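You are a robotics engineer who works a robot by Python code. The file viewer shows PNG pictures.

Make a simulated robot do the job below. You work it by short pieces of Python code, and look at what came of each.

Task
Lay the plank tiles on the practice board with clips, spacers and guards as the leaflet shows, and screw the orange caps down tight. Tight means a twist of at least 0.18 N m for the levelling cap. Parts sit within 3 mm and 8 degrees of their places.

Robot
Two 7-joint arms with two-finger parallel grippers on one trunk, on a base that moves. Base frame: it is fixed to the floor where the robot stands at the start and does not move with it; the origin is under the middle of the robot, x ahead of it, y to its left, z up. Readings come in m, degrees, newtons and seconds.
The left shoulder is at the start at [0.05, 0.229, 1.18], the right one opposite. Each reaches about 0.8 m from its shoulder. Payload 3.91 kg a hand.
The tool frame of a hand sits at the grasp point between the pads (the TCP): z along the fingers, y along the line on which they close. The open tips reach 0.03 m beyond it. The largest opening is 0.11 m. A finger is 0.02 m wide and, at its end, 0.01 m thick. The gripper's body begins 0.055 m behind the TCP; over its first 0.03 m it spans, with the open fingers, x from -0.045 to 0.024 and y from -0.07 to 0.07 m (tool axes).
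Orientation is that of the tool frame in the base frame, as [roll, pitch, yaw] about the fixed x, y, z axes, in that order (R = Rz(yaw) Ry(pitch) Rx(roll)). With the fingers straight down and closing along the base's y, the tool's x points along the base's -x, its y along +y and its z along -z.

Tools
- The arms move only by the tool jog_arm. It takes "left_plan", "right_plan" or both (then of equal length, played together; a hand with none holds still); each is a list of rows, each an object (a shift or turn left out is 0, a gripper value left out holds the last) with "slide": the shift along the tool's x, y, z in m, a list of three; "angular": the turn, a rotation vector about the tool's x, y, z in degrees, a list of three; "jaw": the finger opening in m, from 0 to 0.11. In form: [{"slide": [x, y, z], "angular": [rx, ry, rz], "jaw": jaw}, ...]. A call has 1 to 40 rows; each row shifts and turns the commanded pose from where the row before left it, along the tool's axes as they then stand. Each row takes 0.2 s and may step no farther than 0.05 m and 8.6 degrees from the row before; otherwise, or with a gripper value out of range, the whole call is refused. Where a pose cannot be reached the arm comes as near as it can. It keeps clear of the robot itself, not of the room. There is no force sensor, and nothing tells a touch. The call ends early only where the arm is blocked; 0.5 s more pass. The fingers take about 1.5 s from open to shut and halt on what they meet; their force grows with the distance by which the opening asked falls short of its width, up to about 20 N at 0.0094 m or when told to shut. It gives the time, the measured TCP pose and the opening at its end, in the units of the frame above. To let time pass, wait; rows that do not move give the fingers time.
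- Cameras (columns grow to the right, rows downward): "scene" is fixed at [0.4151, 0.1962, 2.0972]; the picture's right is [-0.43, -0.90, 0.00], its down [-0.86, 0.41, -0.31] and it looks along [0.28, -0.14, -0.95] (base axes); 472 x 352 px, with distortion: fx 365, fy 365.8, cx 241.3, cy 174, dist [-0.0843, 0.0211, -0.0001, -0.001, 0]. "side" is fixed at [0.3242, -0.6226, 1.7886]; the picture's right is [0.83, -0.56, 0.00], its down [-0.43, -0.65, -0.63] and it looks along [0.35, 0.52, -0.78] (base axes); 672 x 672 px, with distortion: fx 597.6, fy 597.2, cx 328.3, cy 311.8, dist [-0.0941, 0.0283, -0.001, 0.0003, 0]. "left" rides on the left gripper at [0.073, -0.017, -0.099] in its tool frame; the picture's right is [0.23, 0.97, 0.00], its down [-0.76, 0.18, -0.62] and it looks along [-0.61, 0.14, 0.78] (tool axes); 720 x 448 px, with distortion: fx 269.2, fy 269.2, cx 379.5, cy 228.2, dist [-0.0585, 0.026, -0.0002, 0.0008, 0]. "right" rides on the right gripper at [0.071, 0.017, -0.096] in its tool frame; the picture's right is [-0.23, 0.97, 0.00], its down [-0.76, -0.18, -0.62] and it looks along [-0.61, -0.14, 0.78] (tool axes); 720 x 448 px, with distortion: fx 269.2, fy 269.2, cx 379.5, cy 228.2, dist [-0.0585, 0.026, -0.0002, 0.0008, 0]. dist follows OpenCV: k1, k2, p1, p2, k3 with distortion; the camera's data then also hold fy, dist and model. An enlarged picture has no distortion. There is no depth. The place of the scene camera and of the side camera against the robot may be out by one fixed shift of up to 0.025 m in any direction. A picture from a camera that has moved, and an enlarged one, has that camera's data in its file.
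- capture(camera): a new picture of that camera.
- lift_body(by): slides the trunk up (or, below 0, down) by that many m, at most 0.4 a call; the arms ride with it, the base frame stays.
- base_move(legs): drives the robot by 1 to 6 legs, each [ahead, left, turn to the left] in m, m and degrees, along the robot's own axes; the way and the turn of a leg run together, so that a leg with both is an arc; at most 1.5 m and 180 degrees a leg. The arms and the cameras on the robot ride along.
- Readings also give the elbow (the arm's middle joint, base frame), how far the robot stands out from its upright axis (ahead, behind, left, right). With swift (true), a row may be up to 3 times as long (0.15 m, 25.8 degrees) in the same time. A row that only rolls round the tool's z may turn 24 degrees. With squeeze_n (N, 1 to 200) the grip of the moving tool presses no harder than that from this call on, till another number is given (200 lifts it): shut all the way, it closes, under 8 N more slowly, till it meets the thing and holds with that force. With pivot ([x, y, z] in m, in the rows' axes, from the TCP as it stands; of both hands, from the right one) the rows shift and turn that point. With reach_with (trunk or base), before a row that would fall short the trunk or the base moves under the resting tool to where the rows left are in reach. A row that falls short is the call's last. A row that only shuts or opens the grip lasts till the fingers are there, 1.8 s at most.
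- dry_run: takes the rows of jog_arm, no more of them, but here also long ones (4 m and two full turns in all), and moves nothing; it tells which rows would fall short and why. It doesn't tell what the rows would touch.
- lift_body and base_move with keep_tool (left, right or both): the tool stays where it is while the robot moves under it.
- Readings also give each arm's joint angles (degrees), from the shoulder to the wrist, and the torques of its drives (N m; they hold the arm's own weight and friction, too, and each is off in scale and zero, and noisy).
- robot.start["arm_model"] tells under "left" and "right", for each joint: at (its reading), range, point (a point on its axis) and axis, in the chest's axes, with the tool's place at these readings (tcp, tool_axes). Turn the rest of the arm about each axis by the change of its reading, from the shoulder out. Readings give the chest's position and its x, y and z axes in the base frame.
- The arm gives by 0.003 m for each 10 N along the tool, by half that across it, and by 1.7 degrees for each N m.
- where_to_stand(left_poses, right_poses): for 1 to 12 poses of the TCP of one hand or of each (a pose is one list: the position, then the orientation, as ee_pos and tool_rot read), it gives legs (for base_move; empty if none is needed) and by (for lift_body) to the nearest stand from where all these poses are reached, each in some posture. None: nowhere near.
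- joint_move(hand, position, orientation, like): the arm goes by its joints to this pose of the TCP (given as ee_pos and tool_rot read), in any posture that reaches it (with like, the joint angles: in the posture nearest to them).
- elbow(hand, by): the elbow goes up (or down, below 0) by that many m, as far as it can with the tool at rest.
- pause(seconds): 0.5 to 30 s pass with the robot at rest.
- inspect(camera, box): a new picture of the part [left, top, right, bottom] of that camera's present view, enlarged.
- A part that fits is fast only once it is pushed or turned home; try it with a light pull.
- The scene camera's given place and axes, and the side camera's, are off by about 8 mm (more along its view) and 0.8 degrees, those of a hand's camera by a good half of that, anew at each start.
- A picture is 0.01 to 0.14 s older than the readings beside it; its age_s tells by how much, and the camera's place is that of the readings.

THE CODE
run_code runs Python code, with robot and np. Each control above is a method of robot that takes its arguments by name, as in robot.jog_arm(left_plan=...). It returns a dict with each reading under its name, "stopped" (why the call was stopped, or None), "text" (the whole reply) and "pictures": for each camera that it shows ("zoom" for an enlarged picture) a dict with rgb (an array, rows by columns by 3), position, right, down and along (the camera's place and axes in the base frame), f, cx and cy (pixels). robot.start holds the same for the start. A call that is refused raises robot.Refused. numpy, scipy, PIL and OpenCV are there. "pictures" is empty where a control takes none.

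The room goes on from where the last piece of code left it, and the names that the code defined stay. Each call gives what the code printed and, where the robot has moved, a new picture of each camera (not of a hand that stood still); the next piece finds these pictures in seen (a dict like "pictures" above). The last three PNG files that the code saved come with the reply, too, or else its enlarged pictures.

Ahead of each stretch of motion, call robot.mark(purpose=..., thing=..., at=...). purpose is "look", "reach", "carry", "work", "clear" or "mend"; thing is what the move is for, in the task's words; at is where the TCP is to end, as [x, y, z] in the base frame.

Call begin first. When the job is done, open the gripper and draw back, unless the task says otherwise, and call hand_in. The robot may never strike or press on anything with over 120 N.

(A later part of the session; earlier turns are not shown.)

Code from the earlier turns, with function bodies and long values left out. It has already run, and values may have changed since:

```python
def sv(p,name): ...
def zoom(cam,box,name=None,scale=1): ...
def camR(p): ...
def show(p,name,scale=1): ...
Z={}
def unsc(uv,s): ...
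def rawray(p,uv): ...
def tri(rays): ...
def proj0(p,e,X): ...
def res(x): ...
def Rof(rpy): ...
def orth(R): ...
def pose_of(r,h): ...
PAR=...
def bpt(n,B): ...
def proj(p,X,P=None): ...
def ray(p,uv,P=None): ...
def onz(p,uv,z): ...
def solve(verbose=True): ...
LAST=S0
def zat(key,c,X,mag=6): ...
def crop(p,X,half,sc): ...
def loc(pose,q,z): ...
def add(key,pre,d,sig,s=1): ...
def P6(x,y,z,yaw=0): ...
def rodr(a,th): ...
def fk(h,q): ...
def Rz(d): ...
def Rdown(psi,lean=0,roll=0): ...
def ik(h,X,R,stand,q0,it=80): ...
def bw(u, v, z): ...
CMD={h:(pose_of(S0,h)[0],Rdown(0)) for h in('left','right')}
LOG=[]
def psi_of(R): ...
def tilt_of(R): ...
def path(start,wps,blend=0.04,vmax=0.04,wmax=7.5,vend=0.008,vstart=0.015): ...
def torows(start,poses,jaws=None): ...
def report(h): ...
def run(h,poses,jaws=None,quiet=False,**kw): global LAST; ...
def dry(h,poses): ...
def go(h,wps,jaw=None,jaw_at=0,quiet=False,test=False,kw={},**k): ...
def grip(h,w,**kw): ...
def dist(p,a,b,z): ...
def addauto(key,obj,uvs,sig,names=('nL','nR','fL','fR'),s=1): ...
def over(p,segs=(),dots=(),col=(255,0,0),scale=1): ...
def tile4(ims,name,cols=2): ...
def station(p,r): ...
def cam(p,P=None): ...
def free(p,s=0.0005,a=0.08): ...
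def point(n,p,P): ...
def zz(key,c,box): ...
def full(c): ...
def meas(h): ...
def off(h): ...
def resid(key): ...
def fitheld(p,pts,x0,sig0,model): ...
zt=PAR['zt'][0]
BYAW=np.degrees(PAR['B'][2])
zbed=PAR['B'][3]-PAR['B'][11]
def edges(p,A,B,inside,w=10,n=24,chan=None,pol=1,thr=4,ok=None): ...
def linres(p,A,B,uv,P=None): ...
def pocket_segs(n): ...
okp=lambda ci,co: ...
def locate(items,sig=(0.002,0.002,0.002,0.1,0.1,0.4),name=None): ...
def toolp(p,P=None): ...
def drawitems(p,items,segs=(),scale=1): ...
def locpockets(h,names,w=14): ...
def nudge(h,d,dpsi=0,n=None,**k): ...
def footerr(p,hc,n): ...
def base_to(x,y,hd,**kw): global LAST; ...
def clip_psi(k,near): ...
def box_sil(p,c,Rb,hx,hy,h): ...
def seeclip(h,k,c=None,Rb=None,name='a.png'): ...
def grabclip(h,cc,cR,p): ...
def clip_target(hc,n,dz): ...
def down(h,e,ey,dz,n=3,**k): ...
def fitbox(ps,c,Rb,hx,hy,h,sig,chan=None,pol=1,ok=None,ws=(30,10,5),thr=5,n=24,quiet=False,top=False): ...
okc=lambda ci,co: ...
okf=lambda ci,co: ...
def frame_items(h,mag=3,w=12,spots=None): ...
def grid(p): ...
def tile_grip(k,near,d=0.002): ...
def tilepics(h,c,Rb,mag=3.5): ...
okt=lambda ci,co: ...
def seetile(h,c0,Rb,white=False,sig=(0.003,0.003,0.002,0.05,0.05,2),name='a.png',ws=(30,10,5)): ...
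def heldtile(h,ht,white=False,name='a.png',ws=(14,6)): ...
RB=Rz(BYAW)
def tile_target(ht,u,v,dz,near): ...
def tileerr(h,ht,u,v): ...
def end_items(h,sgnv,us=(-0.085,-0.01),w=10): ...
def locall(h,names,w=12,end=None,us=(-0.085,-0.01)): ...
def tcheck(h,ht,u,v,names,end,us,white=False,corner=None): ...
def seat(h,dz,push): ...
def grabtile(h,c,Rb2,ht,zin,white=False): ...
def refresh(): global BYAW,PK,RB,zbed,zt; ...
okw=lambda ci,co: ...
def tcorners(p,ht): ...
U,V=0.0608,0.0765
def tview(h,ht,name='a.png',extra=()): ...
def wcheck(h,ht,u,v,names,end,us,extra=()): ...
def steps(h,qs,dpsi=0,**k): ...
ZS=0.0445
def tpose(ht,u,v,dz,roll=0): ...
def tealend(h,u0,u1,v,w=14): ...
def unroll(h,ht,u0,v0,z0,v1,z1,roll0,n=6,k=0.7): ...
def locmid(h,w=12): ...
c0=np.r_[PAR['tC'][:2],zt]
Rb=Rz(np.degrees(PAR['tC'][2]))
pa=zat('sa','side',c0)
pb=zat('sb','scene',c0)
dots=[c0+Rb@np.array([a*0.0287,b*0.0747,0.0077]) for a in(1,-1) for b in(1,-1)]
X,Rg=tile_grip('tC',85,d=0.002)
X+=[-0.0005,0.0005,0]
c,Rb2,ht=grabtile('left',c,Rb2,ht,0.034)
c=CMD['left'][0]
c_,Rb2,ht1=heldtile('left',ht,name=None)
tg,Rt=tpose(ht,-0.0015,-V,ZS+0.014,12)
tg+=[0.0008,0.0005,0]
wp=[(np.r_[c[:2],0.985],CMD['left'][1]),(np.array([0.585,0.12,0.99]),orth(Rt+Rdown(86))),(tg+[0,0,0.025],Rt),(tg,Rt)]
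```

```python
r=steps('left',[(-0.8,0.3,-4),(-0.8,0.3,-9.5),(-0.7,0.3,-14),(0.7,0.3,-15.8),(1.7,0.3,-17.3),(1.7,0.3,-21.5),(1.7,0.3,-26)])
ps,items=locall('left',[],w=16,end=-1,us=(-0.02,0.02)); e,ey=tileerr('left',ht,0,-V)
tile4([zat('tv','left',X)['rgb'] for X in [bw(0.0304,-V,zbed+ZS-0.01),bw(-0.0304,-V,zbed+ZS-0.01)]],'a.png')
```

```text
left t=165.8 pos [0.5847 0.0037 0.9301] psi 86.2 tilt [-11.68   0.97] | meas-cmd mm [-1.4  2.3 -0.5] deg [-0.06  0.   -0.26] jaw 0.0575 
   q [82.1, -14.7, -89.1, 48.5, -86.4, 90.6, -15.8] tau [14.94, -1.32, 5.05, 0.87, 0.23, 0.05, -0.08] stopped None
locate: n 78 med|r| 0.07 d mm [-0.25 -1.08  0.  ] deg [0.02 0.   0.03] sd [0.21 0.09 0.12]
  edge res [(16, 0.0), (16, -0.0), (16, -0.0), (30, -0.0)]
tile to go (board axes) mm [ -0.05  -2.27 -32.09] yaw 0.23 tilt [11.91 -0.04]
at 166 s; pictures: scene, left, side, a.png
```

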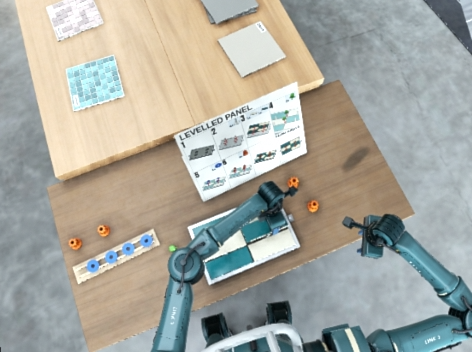

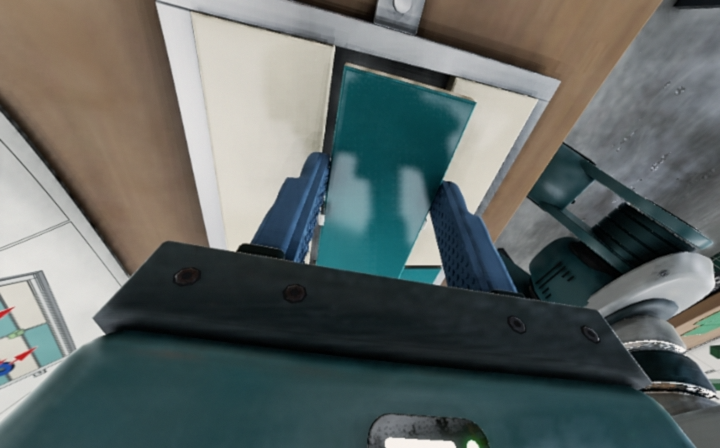

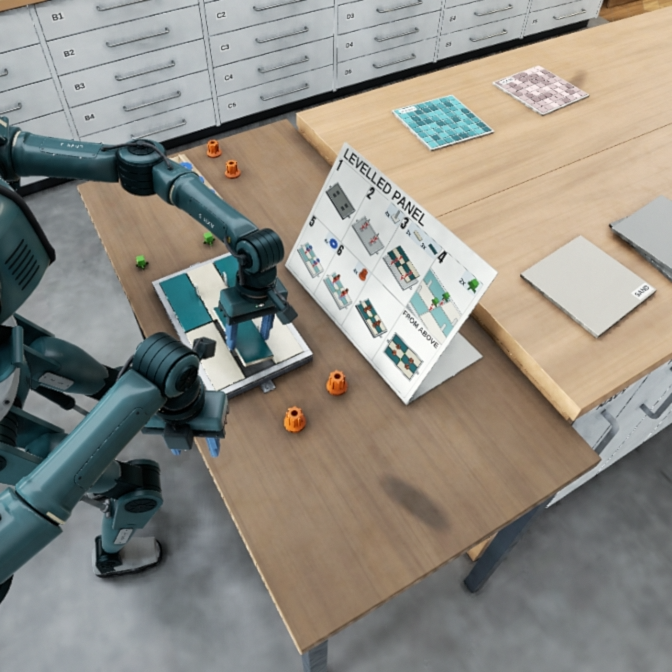

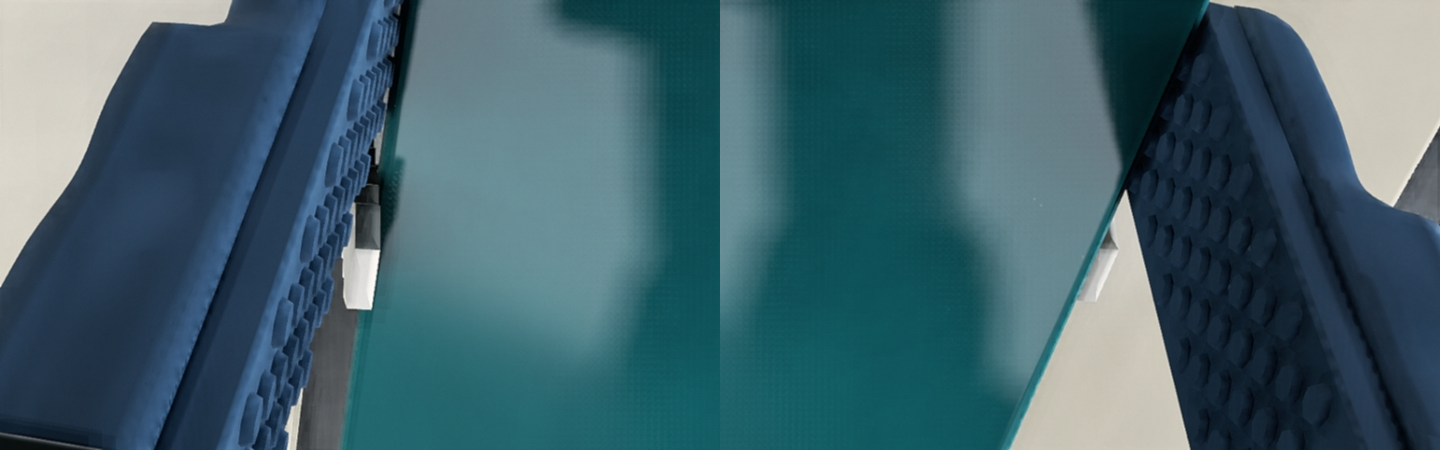

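```python
r=unroll('left',ht,0.0,-V+0.0023,0.032,-V+0.0006,0.022,12)
ps,items=locall('left',[],w=16,end=-1,us=(-0.02,0.02)); e,ey=tileerr('left',ht,0,-V)
```

```text
left t=167.3 pos [0.5782 0.0031 0.9203] psi 86.4 tilt [0.21 0.09] | meas-cmd mm [-0.6  2.4 -0.8] deg [-0.12  0.01 -0.11] jaw 0.0575 
   q [83.6, -12.3, -94.0, 61.0, -94.4, 84.8, -5.2] tau [15.09, -1.36, 5.59, 0.8, -0.11, -0.05, -0.03] stopped None
locate: n 85 med|r| 0.08 d mm [-0.16 -0.94  0.27] deg [0.08 0.   0.02] sd [0.21 0.06 0.06]
  edge res [(16, 0.0), (16, -0.0), (15, -0.1), (8, 0.2), (30, -0.0)]
tile to go (board axes) mm [  0.06  -0.95 -21.39] yaw 0.20 tilt [0.04 0.03]
at 167 s; pictures: scene, left, side, 1148_zoom.png, 1150_zoom.png, 1152_zoom.png
```

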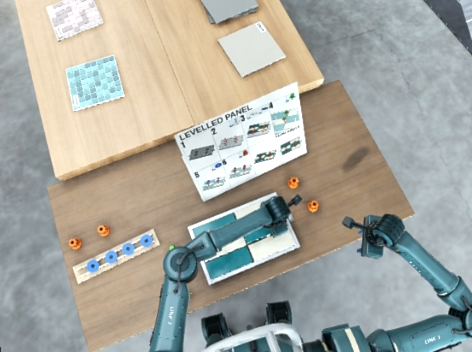

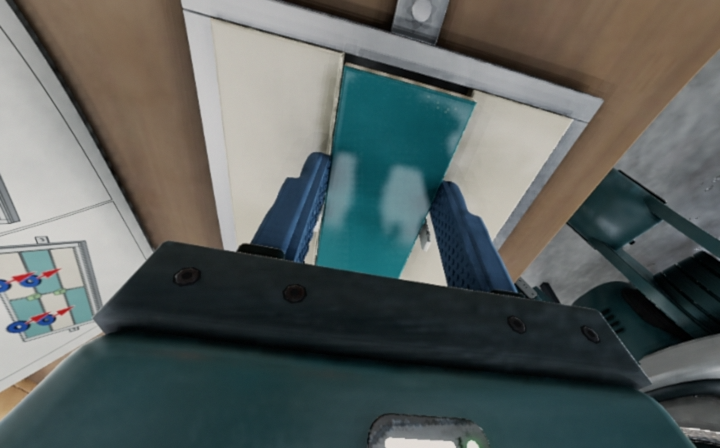

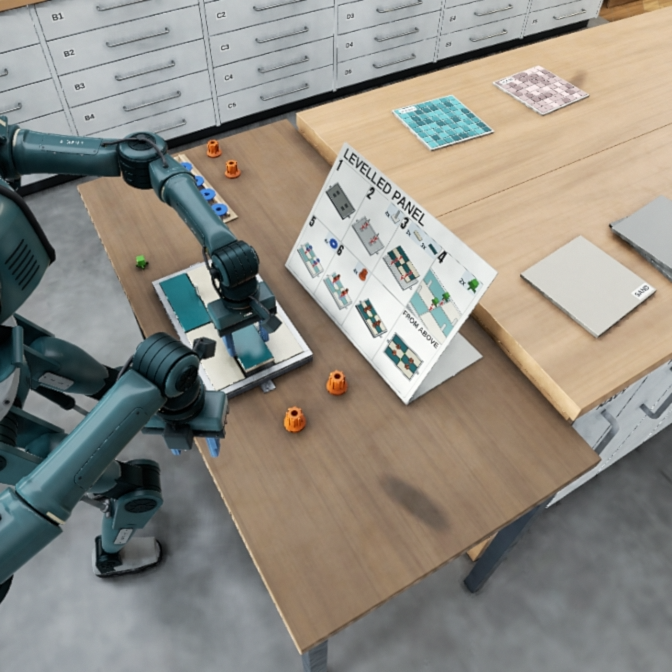

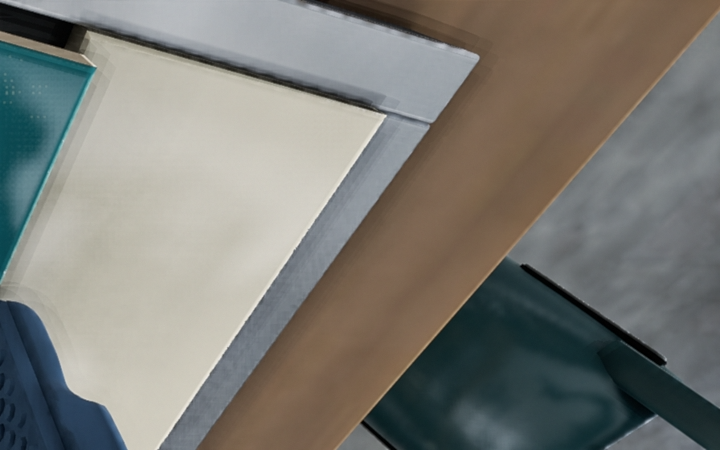

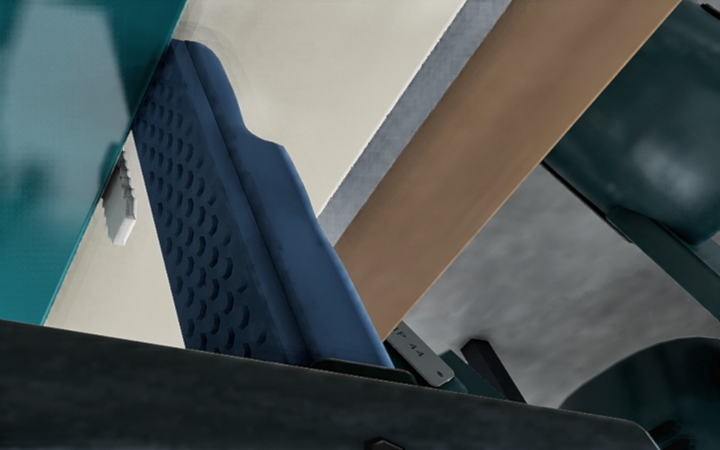

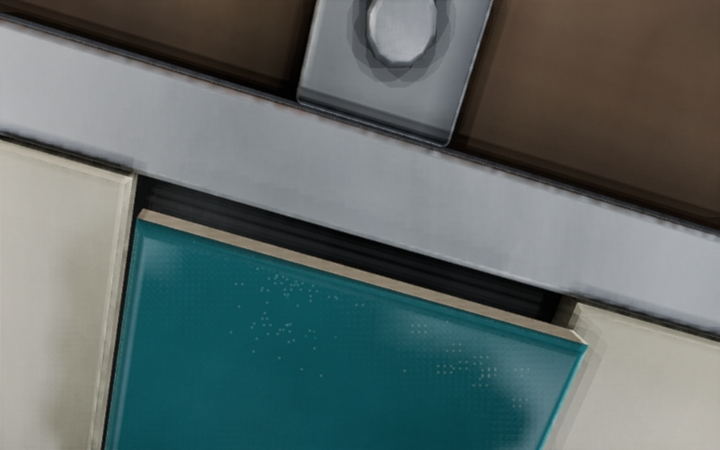

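```python
r=steps('left',[(0,-0.3,-2.5),(0,-0.5,-6.5),(0,-0.5,-10.5),(0,-0.5,-13.3)],0.1)
ps,items=locall('left',[],w=16,end=-1,us=(-0.02,0.02)); e,ey=tileerr('left',ht,0,-V)
tview('left',ht)
```

```text
left t=168.3 pos [0.5782 0.0019 0.9072] psi 86.3 tilt [0.21 0.19] | meas-cmd mm [-0.6  1.7 -0.6] deg [-0.02  0.   -0.31] jaw 0.0575 
   q [82.3, -12.9, -94.9, 59.7, -95.1, 83.7, -5.7] tau [14.74, -1.62, 5.8, 0.67, -0.11, -0.02, -0.05] stopped None
locate: n 85 med|r| 0.08 d mm [ 0.29 -1.18  0.17] deg [0.05 0.   0.02] sd [0.2  0.04 0.05]
  edge res [(16, 0.0), (16, -0.0), (13, -0.1), (10, 0.1), (30, -0.0)]
tile to go (board axes) mm [-0.11  0.4  -8.12] yaw 0.22 tilt [ 0.09 -0.07]
at 168 s; pictures: scene, left, side, a.png
```

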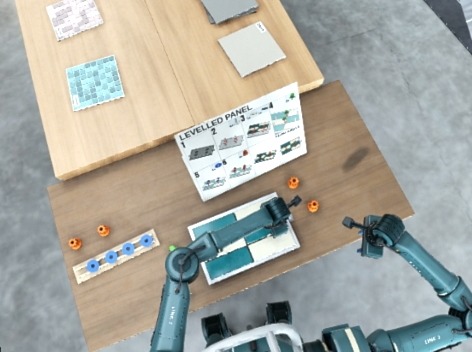

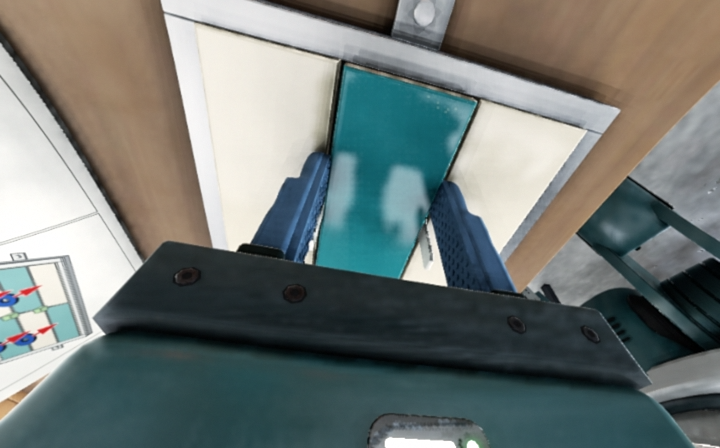

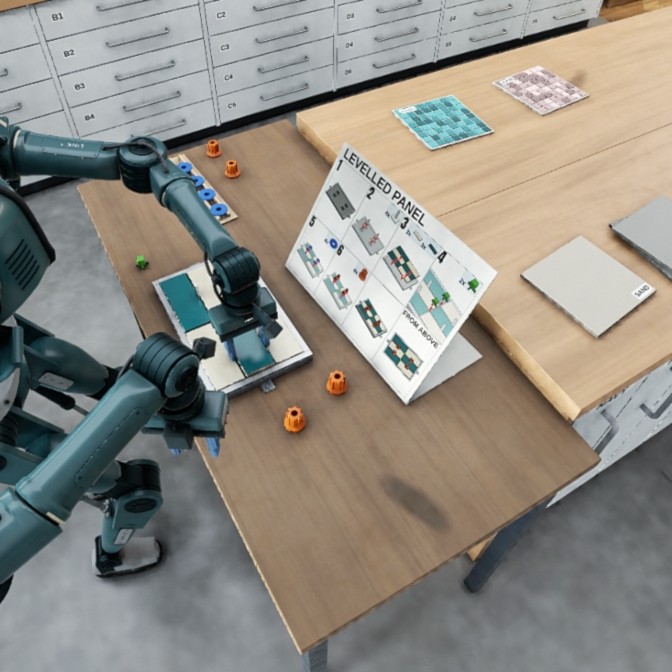

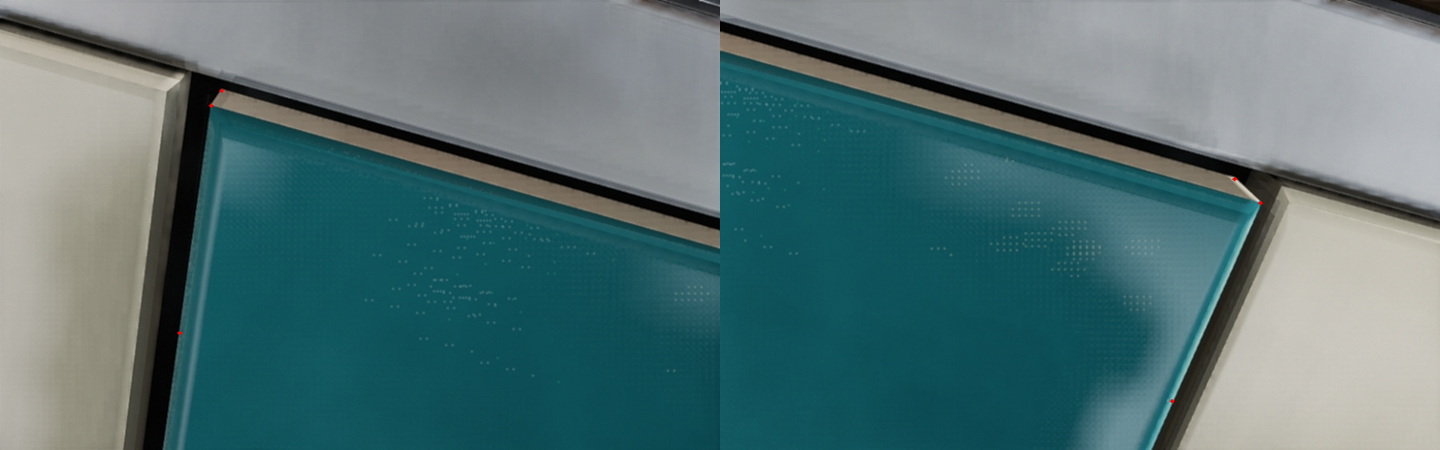

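```python
r=steps('left',[(0,0.9,-0.3),(0,0.9,-1.3),(0,0.9,-2.3)],0.15)
ps,items=locall('left',[],w=16,end=-1,us=(-0.02,0.02)); e,ey=tileerr('left',ht,0,-V)
tview('left',ht)
```

```text
left t=169.1 pos [0.5775 0.0024 0.9056] psi 86.8 tilt [ 0.2  -0.01] | meas-cmd mm [-1.3  1.3  0.1] deg [-0.22  0.01  0.04] jaw 0.0575 
   q [82.1, -12.6, -95.0, 60.2, -95.2, 83.5, -5.0] tau [14.46, -1.22, 5.82, 0.92, -0.09, -0.01, -0.05] stopped None
locate: n 77 med|r| 0.07 d mm [-0.4  -0.87 -0.5 ] deg [0.12 0.   0.03] sd [0.2  0.05 0.06]
  edge res [(16, 0.0), (16, -0.0), (11, -0.0), (4, 0.3), (30, -0.0)]
tile to go (board axes) mm [ 0.58 -0.54 -6.52] yaw -0.31 tilt [0.02 0.05]
at 169 s; pictures: scene, side, a.png
```

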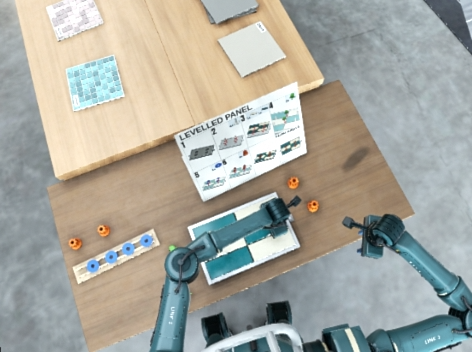

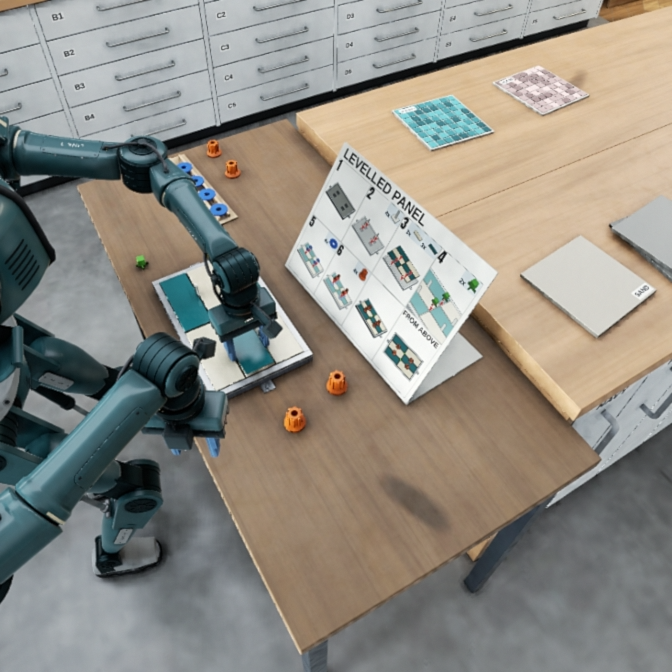

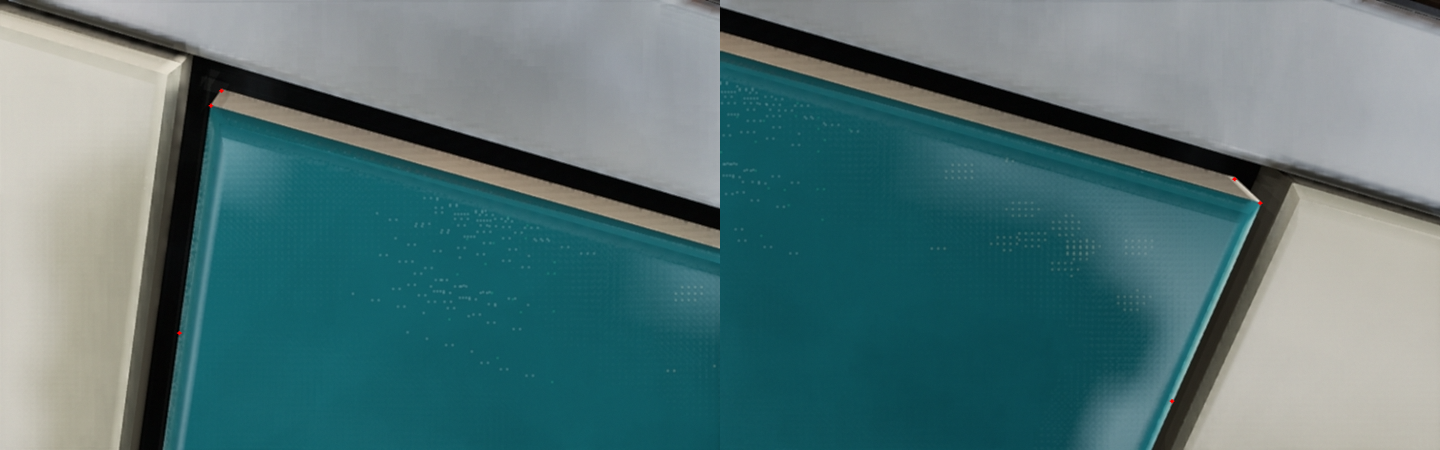

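```python
r=steps('left',[(0.4,-0.1,-0.3)],-0.22)
ps,items=locall('left',[],w=16,end=-1,us=(-0.02,0.02)); e,ey=tileerr('left',ht,0,-V)
eb=RB.T@e*1e3
if abs(eb[0])<0.7 and -1.0<eb[1]<0.15 and abs(ey)<0.35:
    robot.mark(purpose='clear',thing='teal tile',at=[0.578,0.002,0.975])
    r=grip('left',0.066)
    ps,items=locall('left',[],w=16,end=-1,us=(-0.02,0.02))
    c,Rb2,htx=seetile('left',bw(0,-V,zbed),RB,sig=(0.002,0.002,0.002,2,1,1),name=None,ws=(14,6)); tileerr('left',htx,0,-V)
tview('left',ht)
```

```text
left t=169.6 pos [0.5782 0.0014 0.905 ] psi 86.4 tilt [0.11 0.09] | meas-cmd mm [-1.   0.5 -0.2] deg [-0.12  0.11 -0.14] jaw 0.0575 
   q [82.1, -12.9, -95.0, 59.6, -95.2, 83.4, -5.8] tau [14.41, -1.89, 5.71, 0.56, -0.07, -0.07, -0.01] stopped None
locate: n 61 med|r| 0.04 d mm [-0.56 -0.91  0.02] deg [ 0.07 -0.    0.03] sd [0.2  0.05 0.06]
  edge res [(16, 0.0), (16, -0.0), (12, -0.0), (6, 0.2), (11, -0.0)]
tile to go (board axes) mm [-0.34  0.59 -6.21] yaw 0.21 tilt [0.12 0.07]
at 170 s; pictures: scene, side, a.png
```

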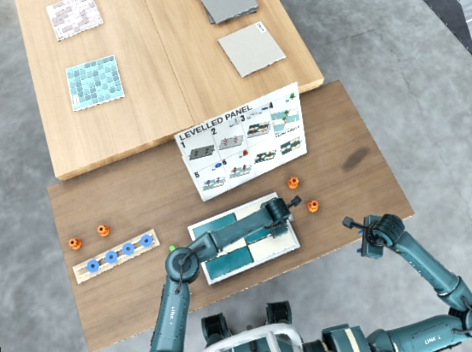

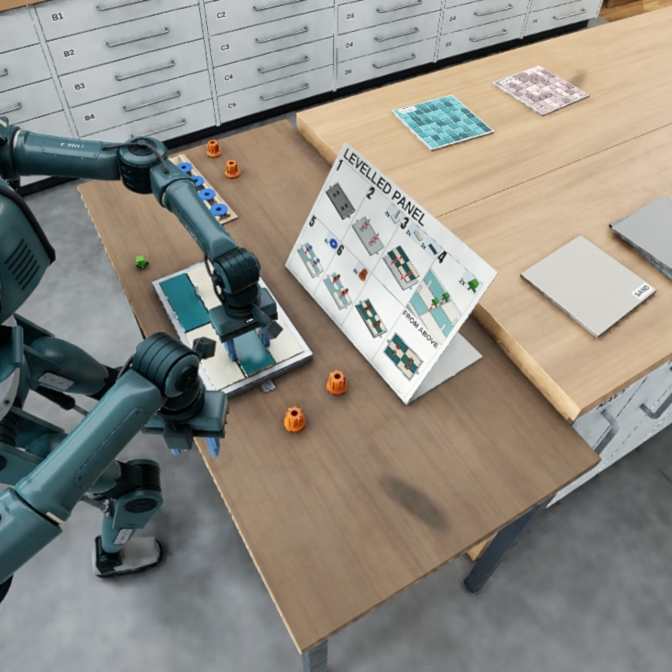

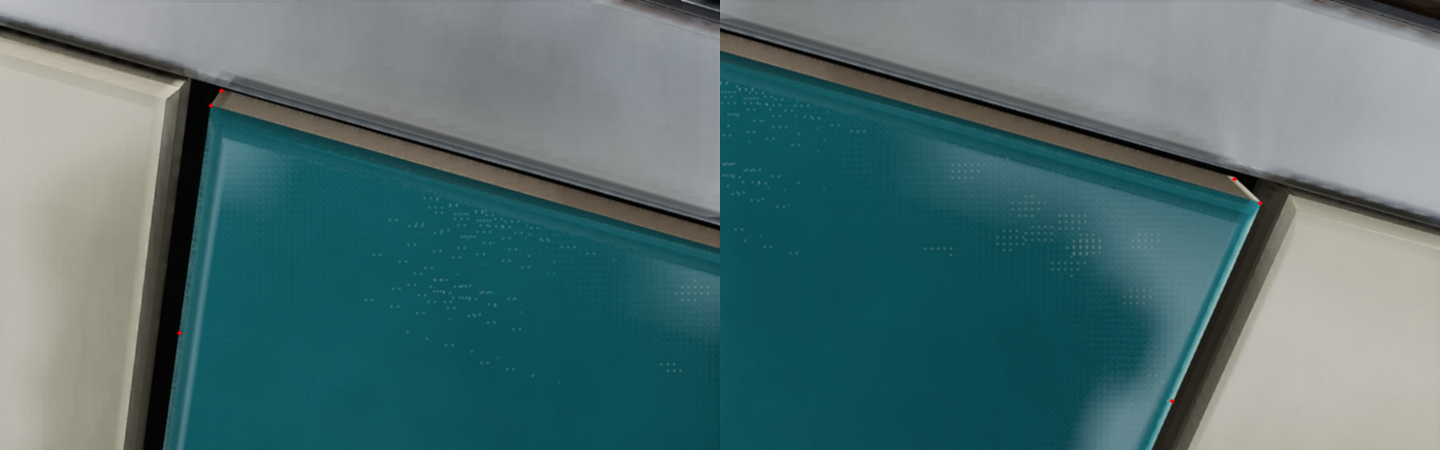

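```python
r=steps('left',[(0.1,0.7,0)],0.0)
ps,items=locall('left',[],w=16,end=-1,us=(-0.02,0.02)); e,ey=tileerr('left',ht,0,-V)
eb=RB.T@e*1e3
if abs(eb[0])<0.7 and -1.0<eb[1]<0.15 and abs(ey)<0.35:
    robot.mark(purpose='clear',thing='teal tile',at=[0.578,0.002,0.975])
    r=grip('left',0.066)
    ps,items=locall('left',[],w=16,end=-1,us=(-0.02,0.02))
    c,Rb2,htx=seetile('left',bw(0,-V,zbed),RB,sig=(0.002,0.002,0.002,2,1,1),name=None,ws=(14,6)); tileerr('left',htx,0,-V)
tview('left',ht)
```

```text
left t=170.1 pos [0.5762 0.0019 0.9055] psi 86.4 tilt [ 0.1  -0.01] | meas-cmd mm [-3.2  0.3  0.3] deg [-0.22  0.11 -0.14] jaw 0.0575 
   q [82.1, -12.5, -94.9, 60.3, -95.2, 83.4, -5.5] tau [15.29, -1.21, 5.97, 0.66, -0.09, 0.06, -0.06] stopped None
locate: n 81 med|r| 0.06 d mm [ 0.54 -0.53 -0.42] deg [ 0.08 -0.   -0.03] sd [0.2  0.04 0.06]
  edge res [(16, 0.0), (16, -0.0), (15, -0.0), (4, 0.2), (30, -0.0)]
tile to go (board axes) mm [ 0.27 -0.47 -6.36] yaw 0.20 tilt [0.15 0.13]
left t=170.7 pos [0.5777 0.002  0.9043] psi 86.4 tilt [ 0.1  -0.01] | meas-cmd mm [-1.7  0.4 -0.9] deg [-0.22  0.11 -0.14] jaw 0.0658 
   q [82.1, -12.7, -94.9, 60.0, -95.2, 83.4, -5.6] tau [14.19, -0.97, 5.24, 0.75, -0.05, 0.04, -0.11] stopped None
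locate: n 79 med|r| 0.08 d mm [ 0.2  -0.87  0.65] deg [0.05 0.01 0.  ] sd [0.2  0.05 0.06]
  edge res [(16, 0.0), (16, -0.0), (12, -0.1), (5, 0.2), (30, -0.0)]
fitbox n [17, 60, 13, 34, 37, 33, 40] med 0.43 d mm [-0.23 -0.09  0.31] deg [-0.46  0.12 -0.14]
tile in tool mm [-24.09  -0.04  39.9 ] yaw err -0.17 tilt [0.12 0.46] world [0.5796 0.0252 0.8655]
tile to go (board axes) mm [ 0.22  0.1  -0.31] yaw 0.14 tilt [0.09 0.47]
at 171 s; pictures: scene, left, side, a.png
```

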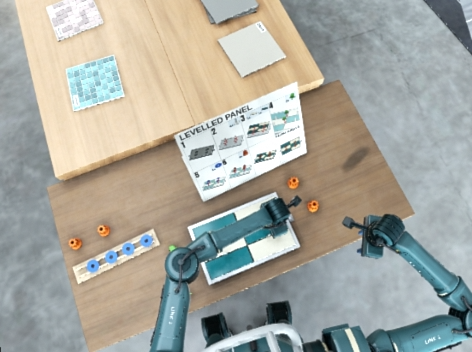

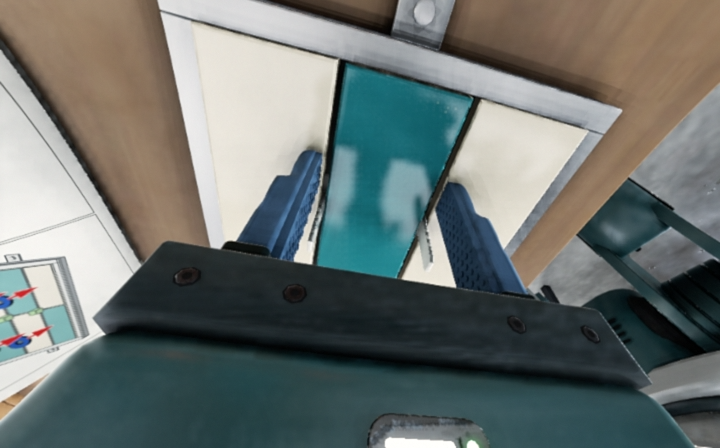

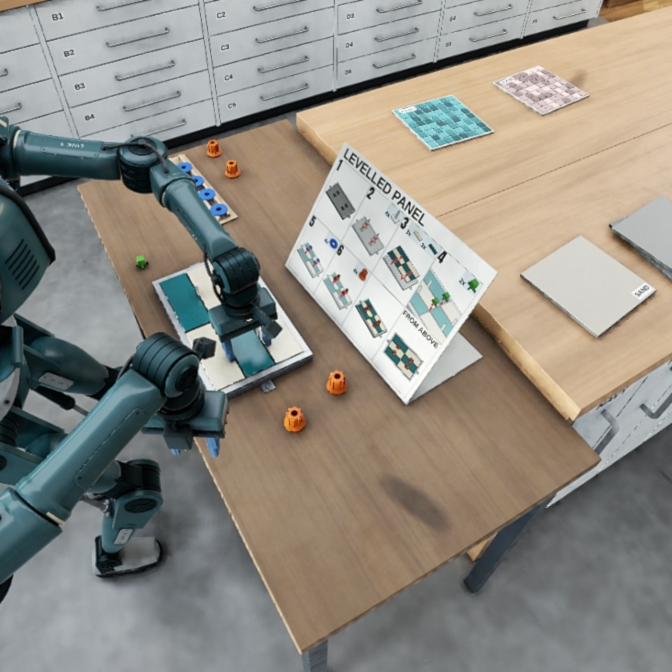

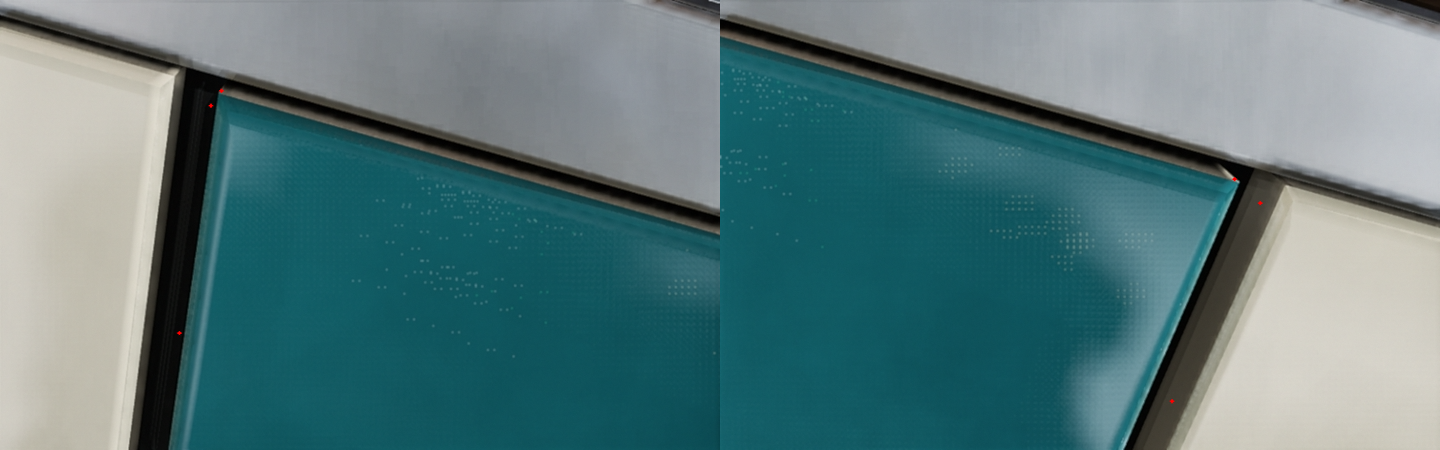

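```python
c=CMD['left'][0]; X=np.r_[0.6555,0.3348,0.894]; Rg=Rdown(90-4.7)
robot.mark(purpose='reach',thing='spacer',at=[float(a) for a in X])
wp=[(np.r_[c[:2],0.975],CMD['left'][1]),(np.array([0.63,0.22,0.975]),Rg),(np.r_[X[:2],0.945],Rg),(X,Rg)]
r=go('left',wp,blend=[0.025,0.08,0.025],vend=0.005,jaw=0.032,jaw_at=0.3)
p=zat('s1_l','left',np.r_[X[:2],zt+0.012]); show(p,'a.png',1.5)
tile4([zat('sa','side',bw(0,-0.07,zbed+0.01))['rgb'],zat('sb','side',bw(0,0.07,zbed+0.01))['rgb']],'b.png')
```

```text
left t=174.1 pos [0.6552 0.335  0.8924] psi 85.3 tilt [-0.01 -0.1 ] | meas-cmd mm [-0.3  0.2 -1.6] deg [-0.1   0.01 -0.  ] jaw 0.0316 
   q [80.0, 48.1, -94.0, 105.7, -99.7, 80.7, -21.3] tau [11.94, 0.35, 6.18, 1.11, -0.09, -0.05, -0.02] stopped None
at 174 s; pictures: scene, left, side, a.png, b.png
```

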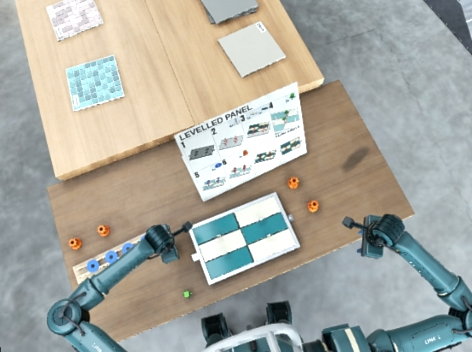

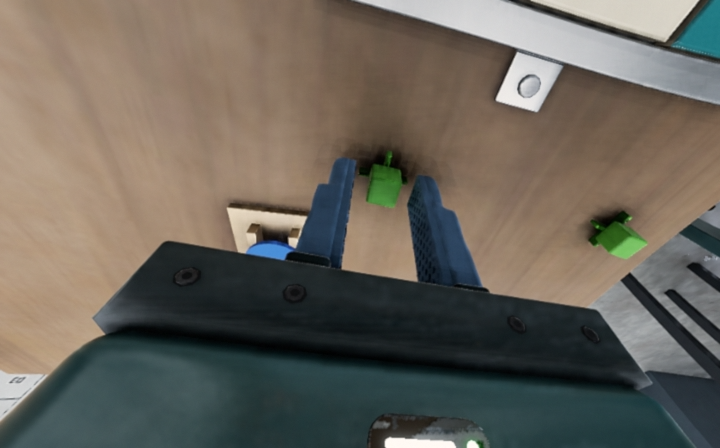

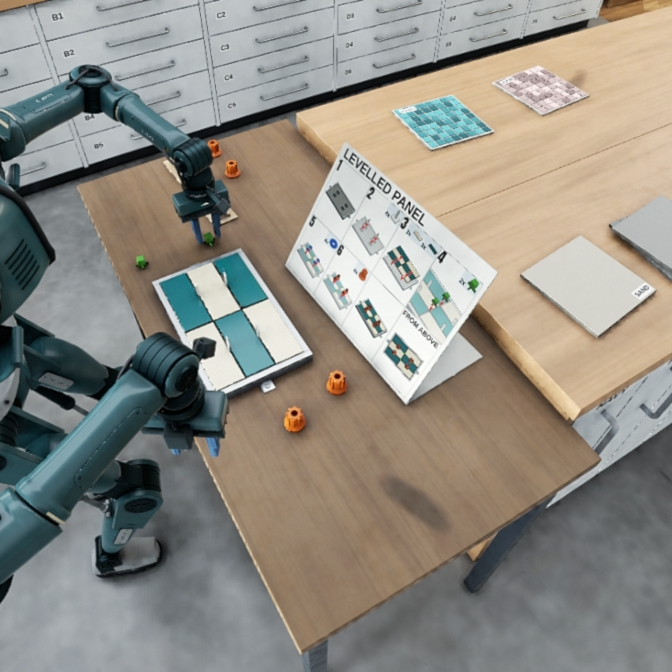

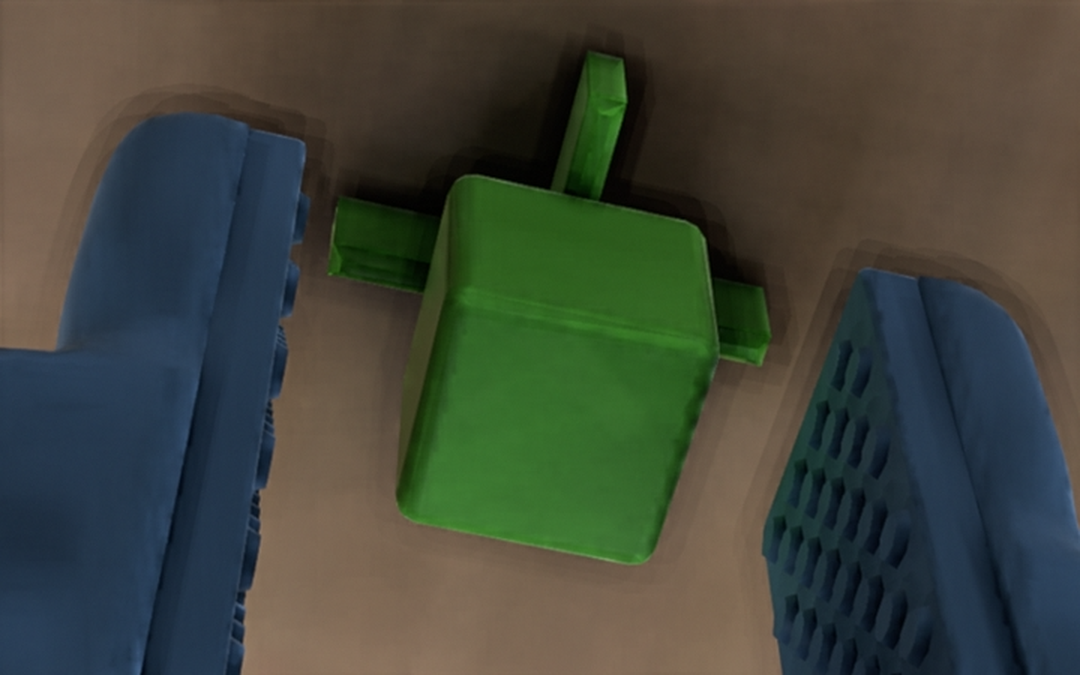

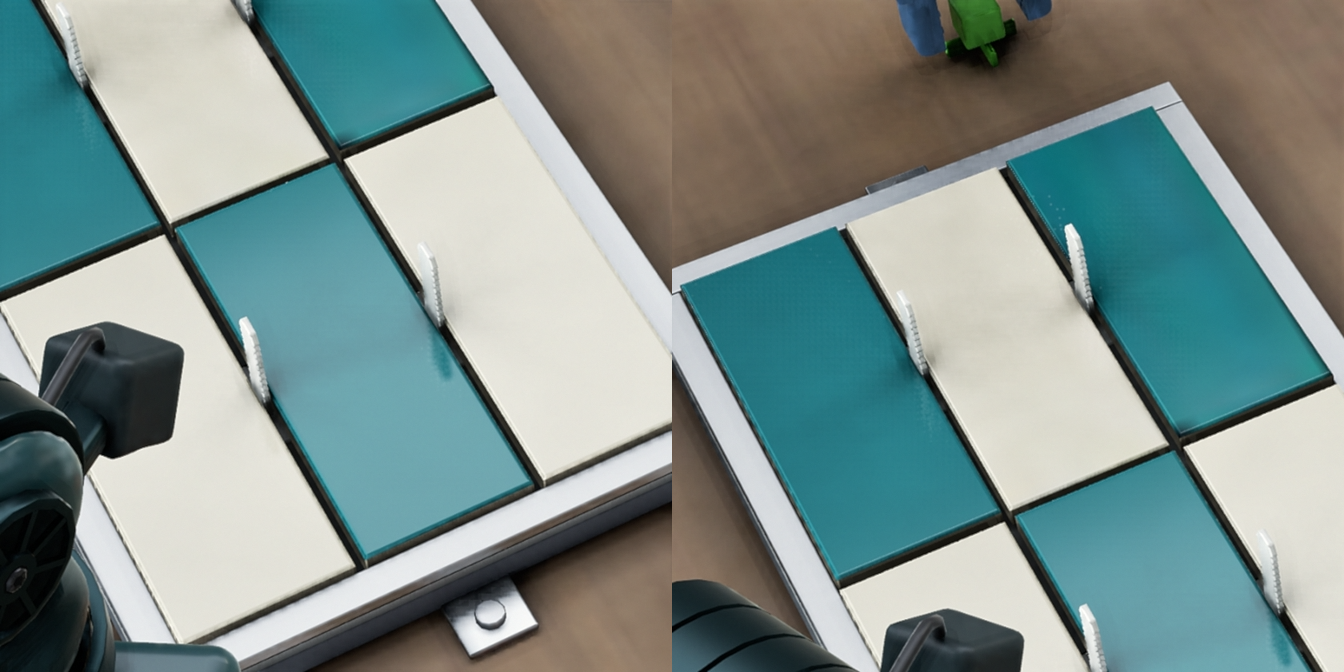

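```python
t,R=toolp(p); Ltool=lambda p,uv,z,s=1: (toolp(p)[1].T@(onz(p,unsc(uv,s),z)-toolp(p)[0])*1e3).round(2)
for uv in [(588,51),(623,58),(339,196),(764,286)]: print(uv,Ltool(p,uv,zt,1.5))
for z in (0.005,0.006,0.007): print(z,Ltool(p,(329,275),zt+z,1.5),Ltool(p,(762,366),zt+z,1.5),Ltool(p,(626,100),zt+z,1.5))
for uv in [(396,517),(652,568),(720,350)]: print(uv,Ltool(p,uv,zt+0.0215,1.5))
```

```text
(588, 51) [13.47 -0.76 42.89]
(623, 58) [13.54  1.43 42.89]
(339, 196) [  0.55 -13.63  42.85]
(764, 286) [ 0.79 14.36 42.88]
0.005 [ -2.37 -13.41  37.84] [-2.23 14.75 37.87] [13.08  1.56 37.89]
0.006 [ -1.84 -13.45  36.84] [-1.69 14.5  36.87] [13.5   1.41 36.89]
0.007 [ -1.31 -13.49  35.85] [-1.16 14.25 35.87] [13.92  1.26 35.89]
(396, 517) [-8.16 -7.27 21.34]
(652, 568) [-8.14  8.35 21.36]
(720, 350) [ 6.99  8.07 21.38]
at 174 s; pictures: none, as the robot has not moved
```

```python
r=grip('left',0.0)
zsp=meas('left')[0][2]-zt; print(zsp)
zz('sp','left',[325,135,445,210])
ZTOP=zbed+0.0078
hs=np.array([-0.00045,0,0.0429])
Rt=Rdown(BYAW+90); tg=bw(0.0304,0,ZTOP+0.007)-Rt@hs+[0.0005,-0.0003,0]; c=CMD['left'][0]
robot.mark(purpose='carry',thing='spacer',at=[float(a) for a in tg])
wp=[(np.r_[c[:2],0.975],CMD['left'][1]),(np.r_[tg[:2],0.975],Rt),(tg,Rt)]
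r=go('left',wp,blend=[0.03,0.025],vend=0.004)
p=zz('sp2','left',[325,135,445,210]); q=zat('sp3','left',bw(0.0304,0,ZTOP),3)
tile4([Z['sp']['rgb'],p['rgb'],q['rgb']],'a.png')
```

```text
left t=174.8 pos [0.6551 0.335  0.8924] psi 85.3 tilt [-0.01 -0.1 ] | meas-cmd mm [-0.4  0.2 -1.6] deg [-0.1   0.01 -0.  ] jaw 0.0151 
   q [79.9, 48.1, -94.0, 105.7, -99.7, 80.7, -21.3] tau [12.11, 0.57, 6.27, 0.88, -0.02, 0.02, -0.09] stopped None
0.04280949831933012
left t=177.6 pos [0.6142 0.1017 0.9197] psi 86.4 tilt [-0.02 -0.3 ] | meas-cmd mm [-1.3  2.8 -3.2] deg [-0.3   0.02  0.11] jaw 0.015 
   q [84.0, 7.4, -93.6, 81.2, -95.2, 84.6, -4.7] tau [14.73, -0.88, 6.24, 0.57, -0.09, -0.04, -0.02] stopped None
at 178 s; pictures: scene, left, side, a.png
```

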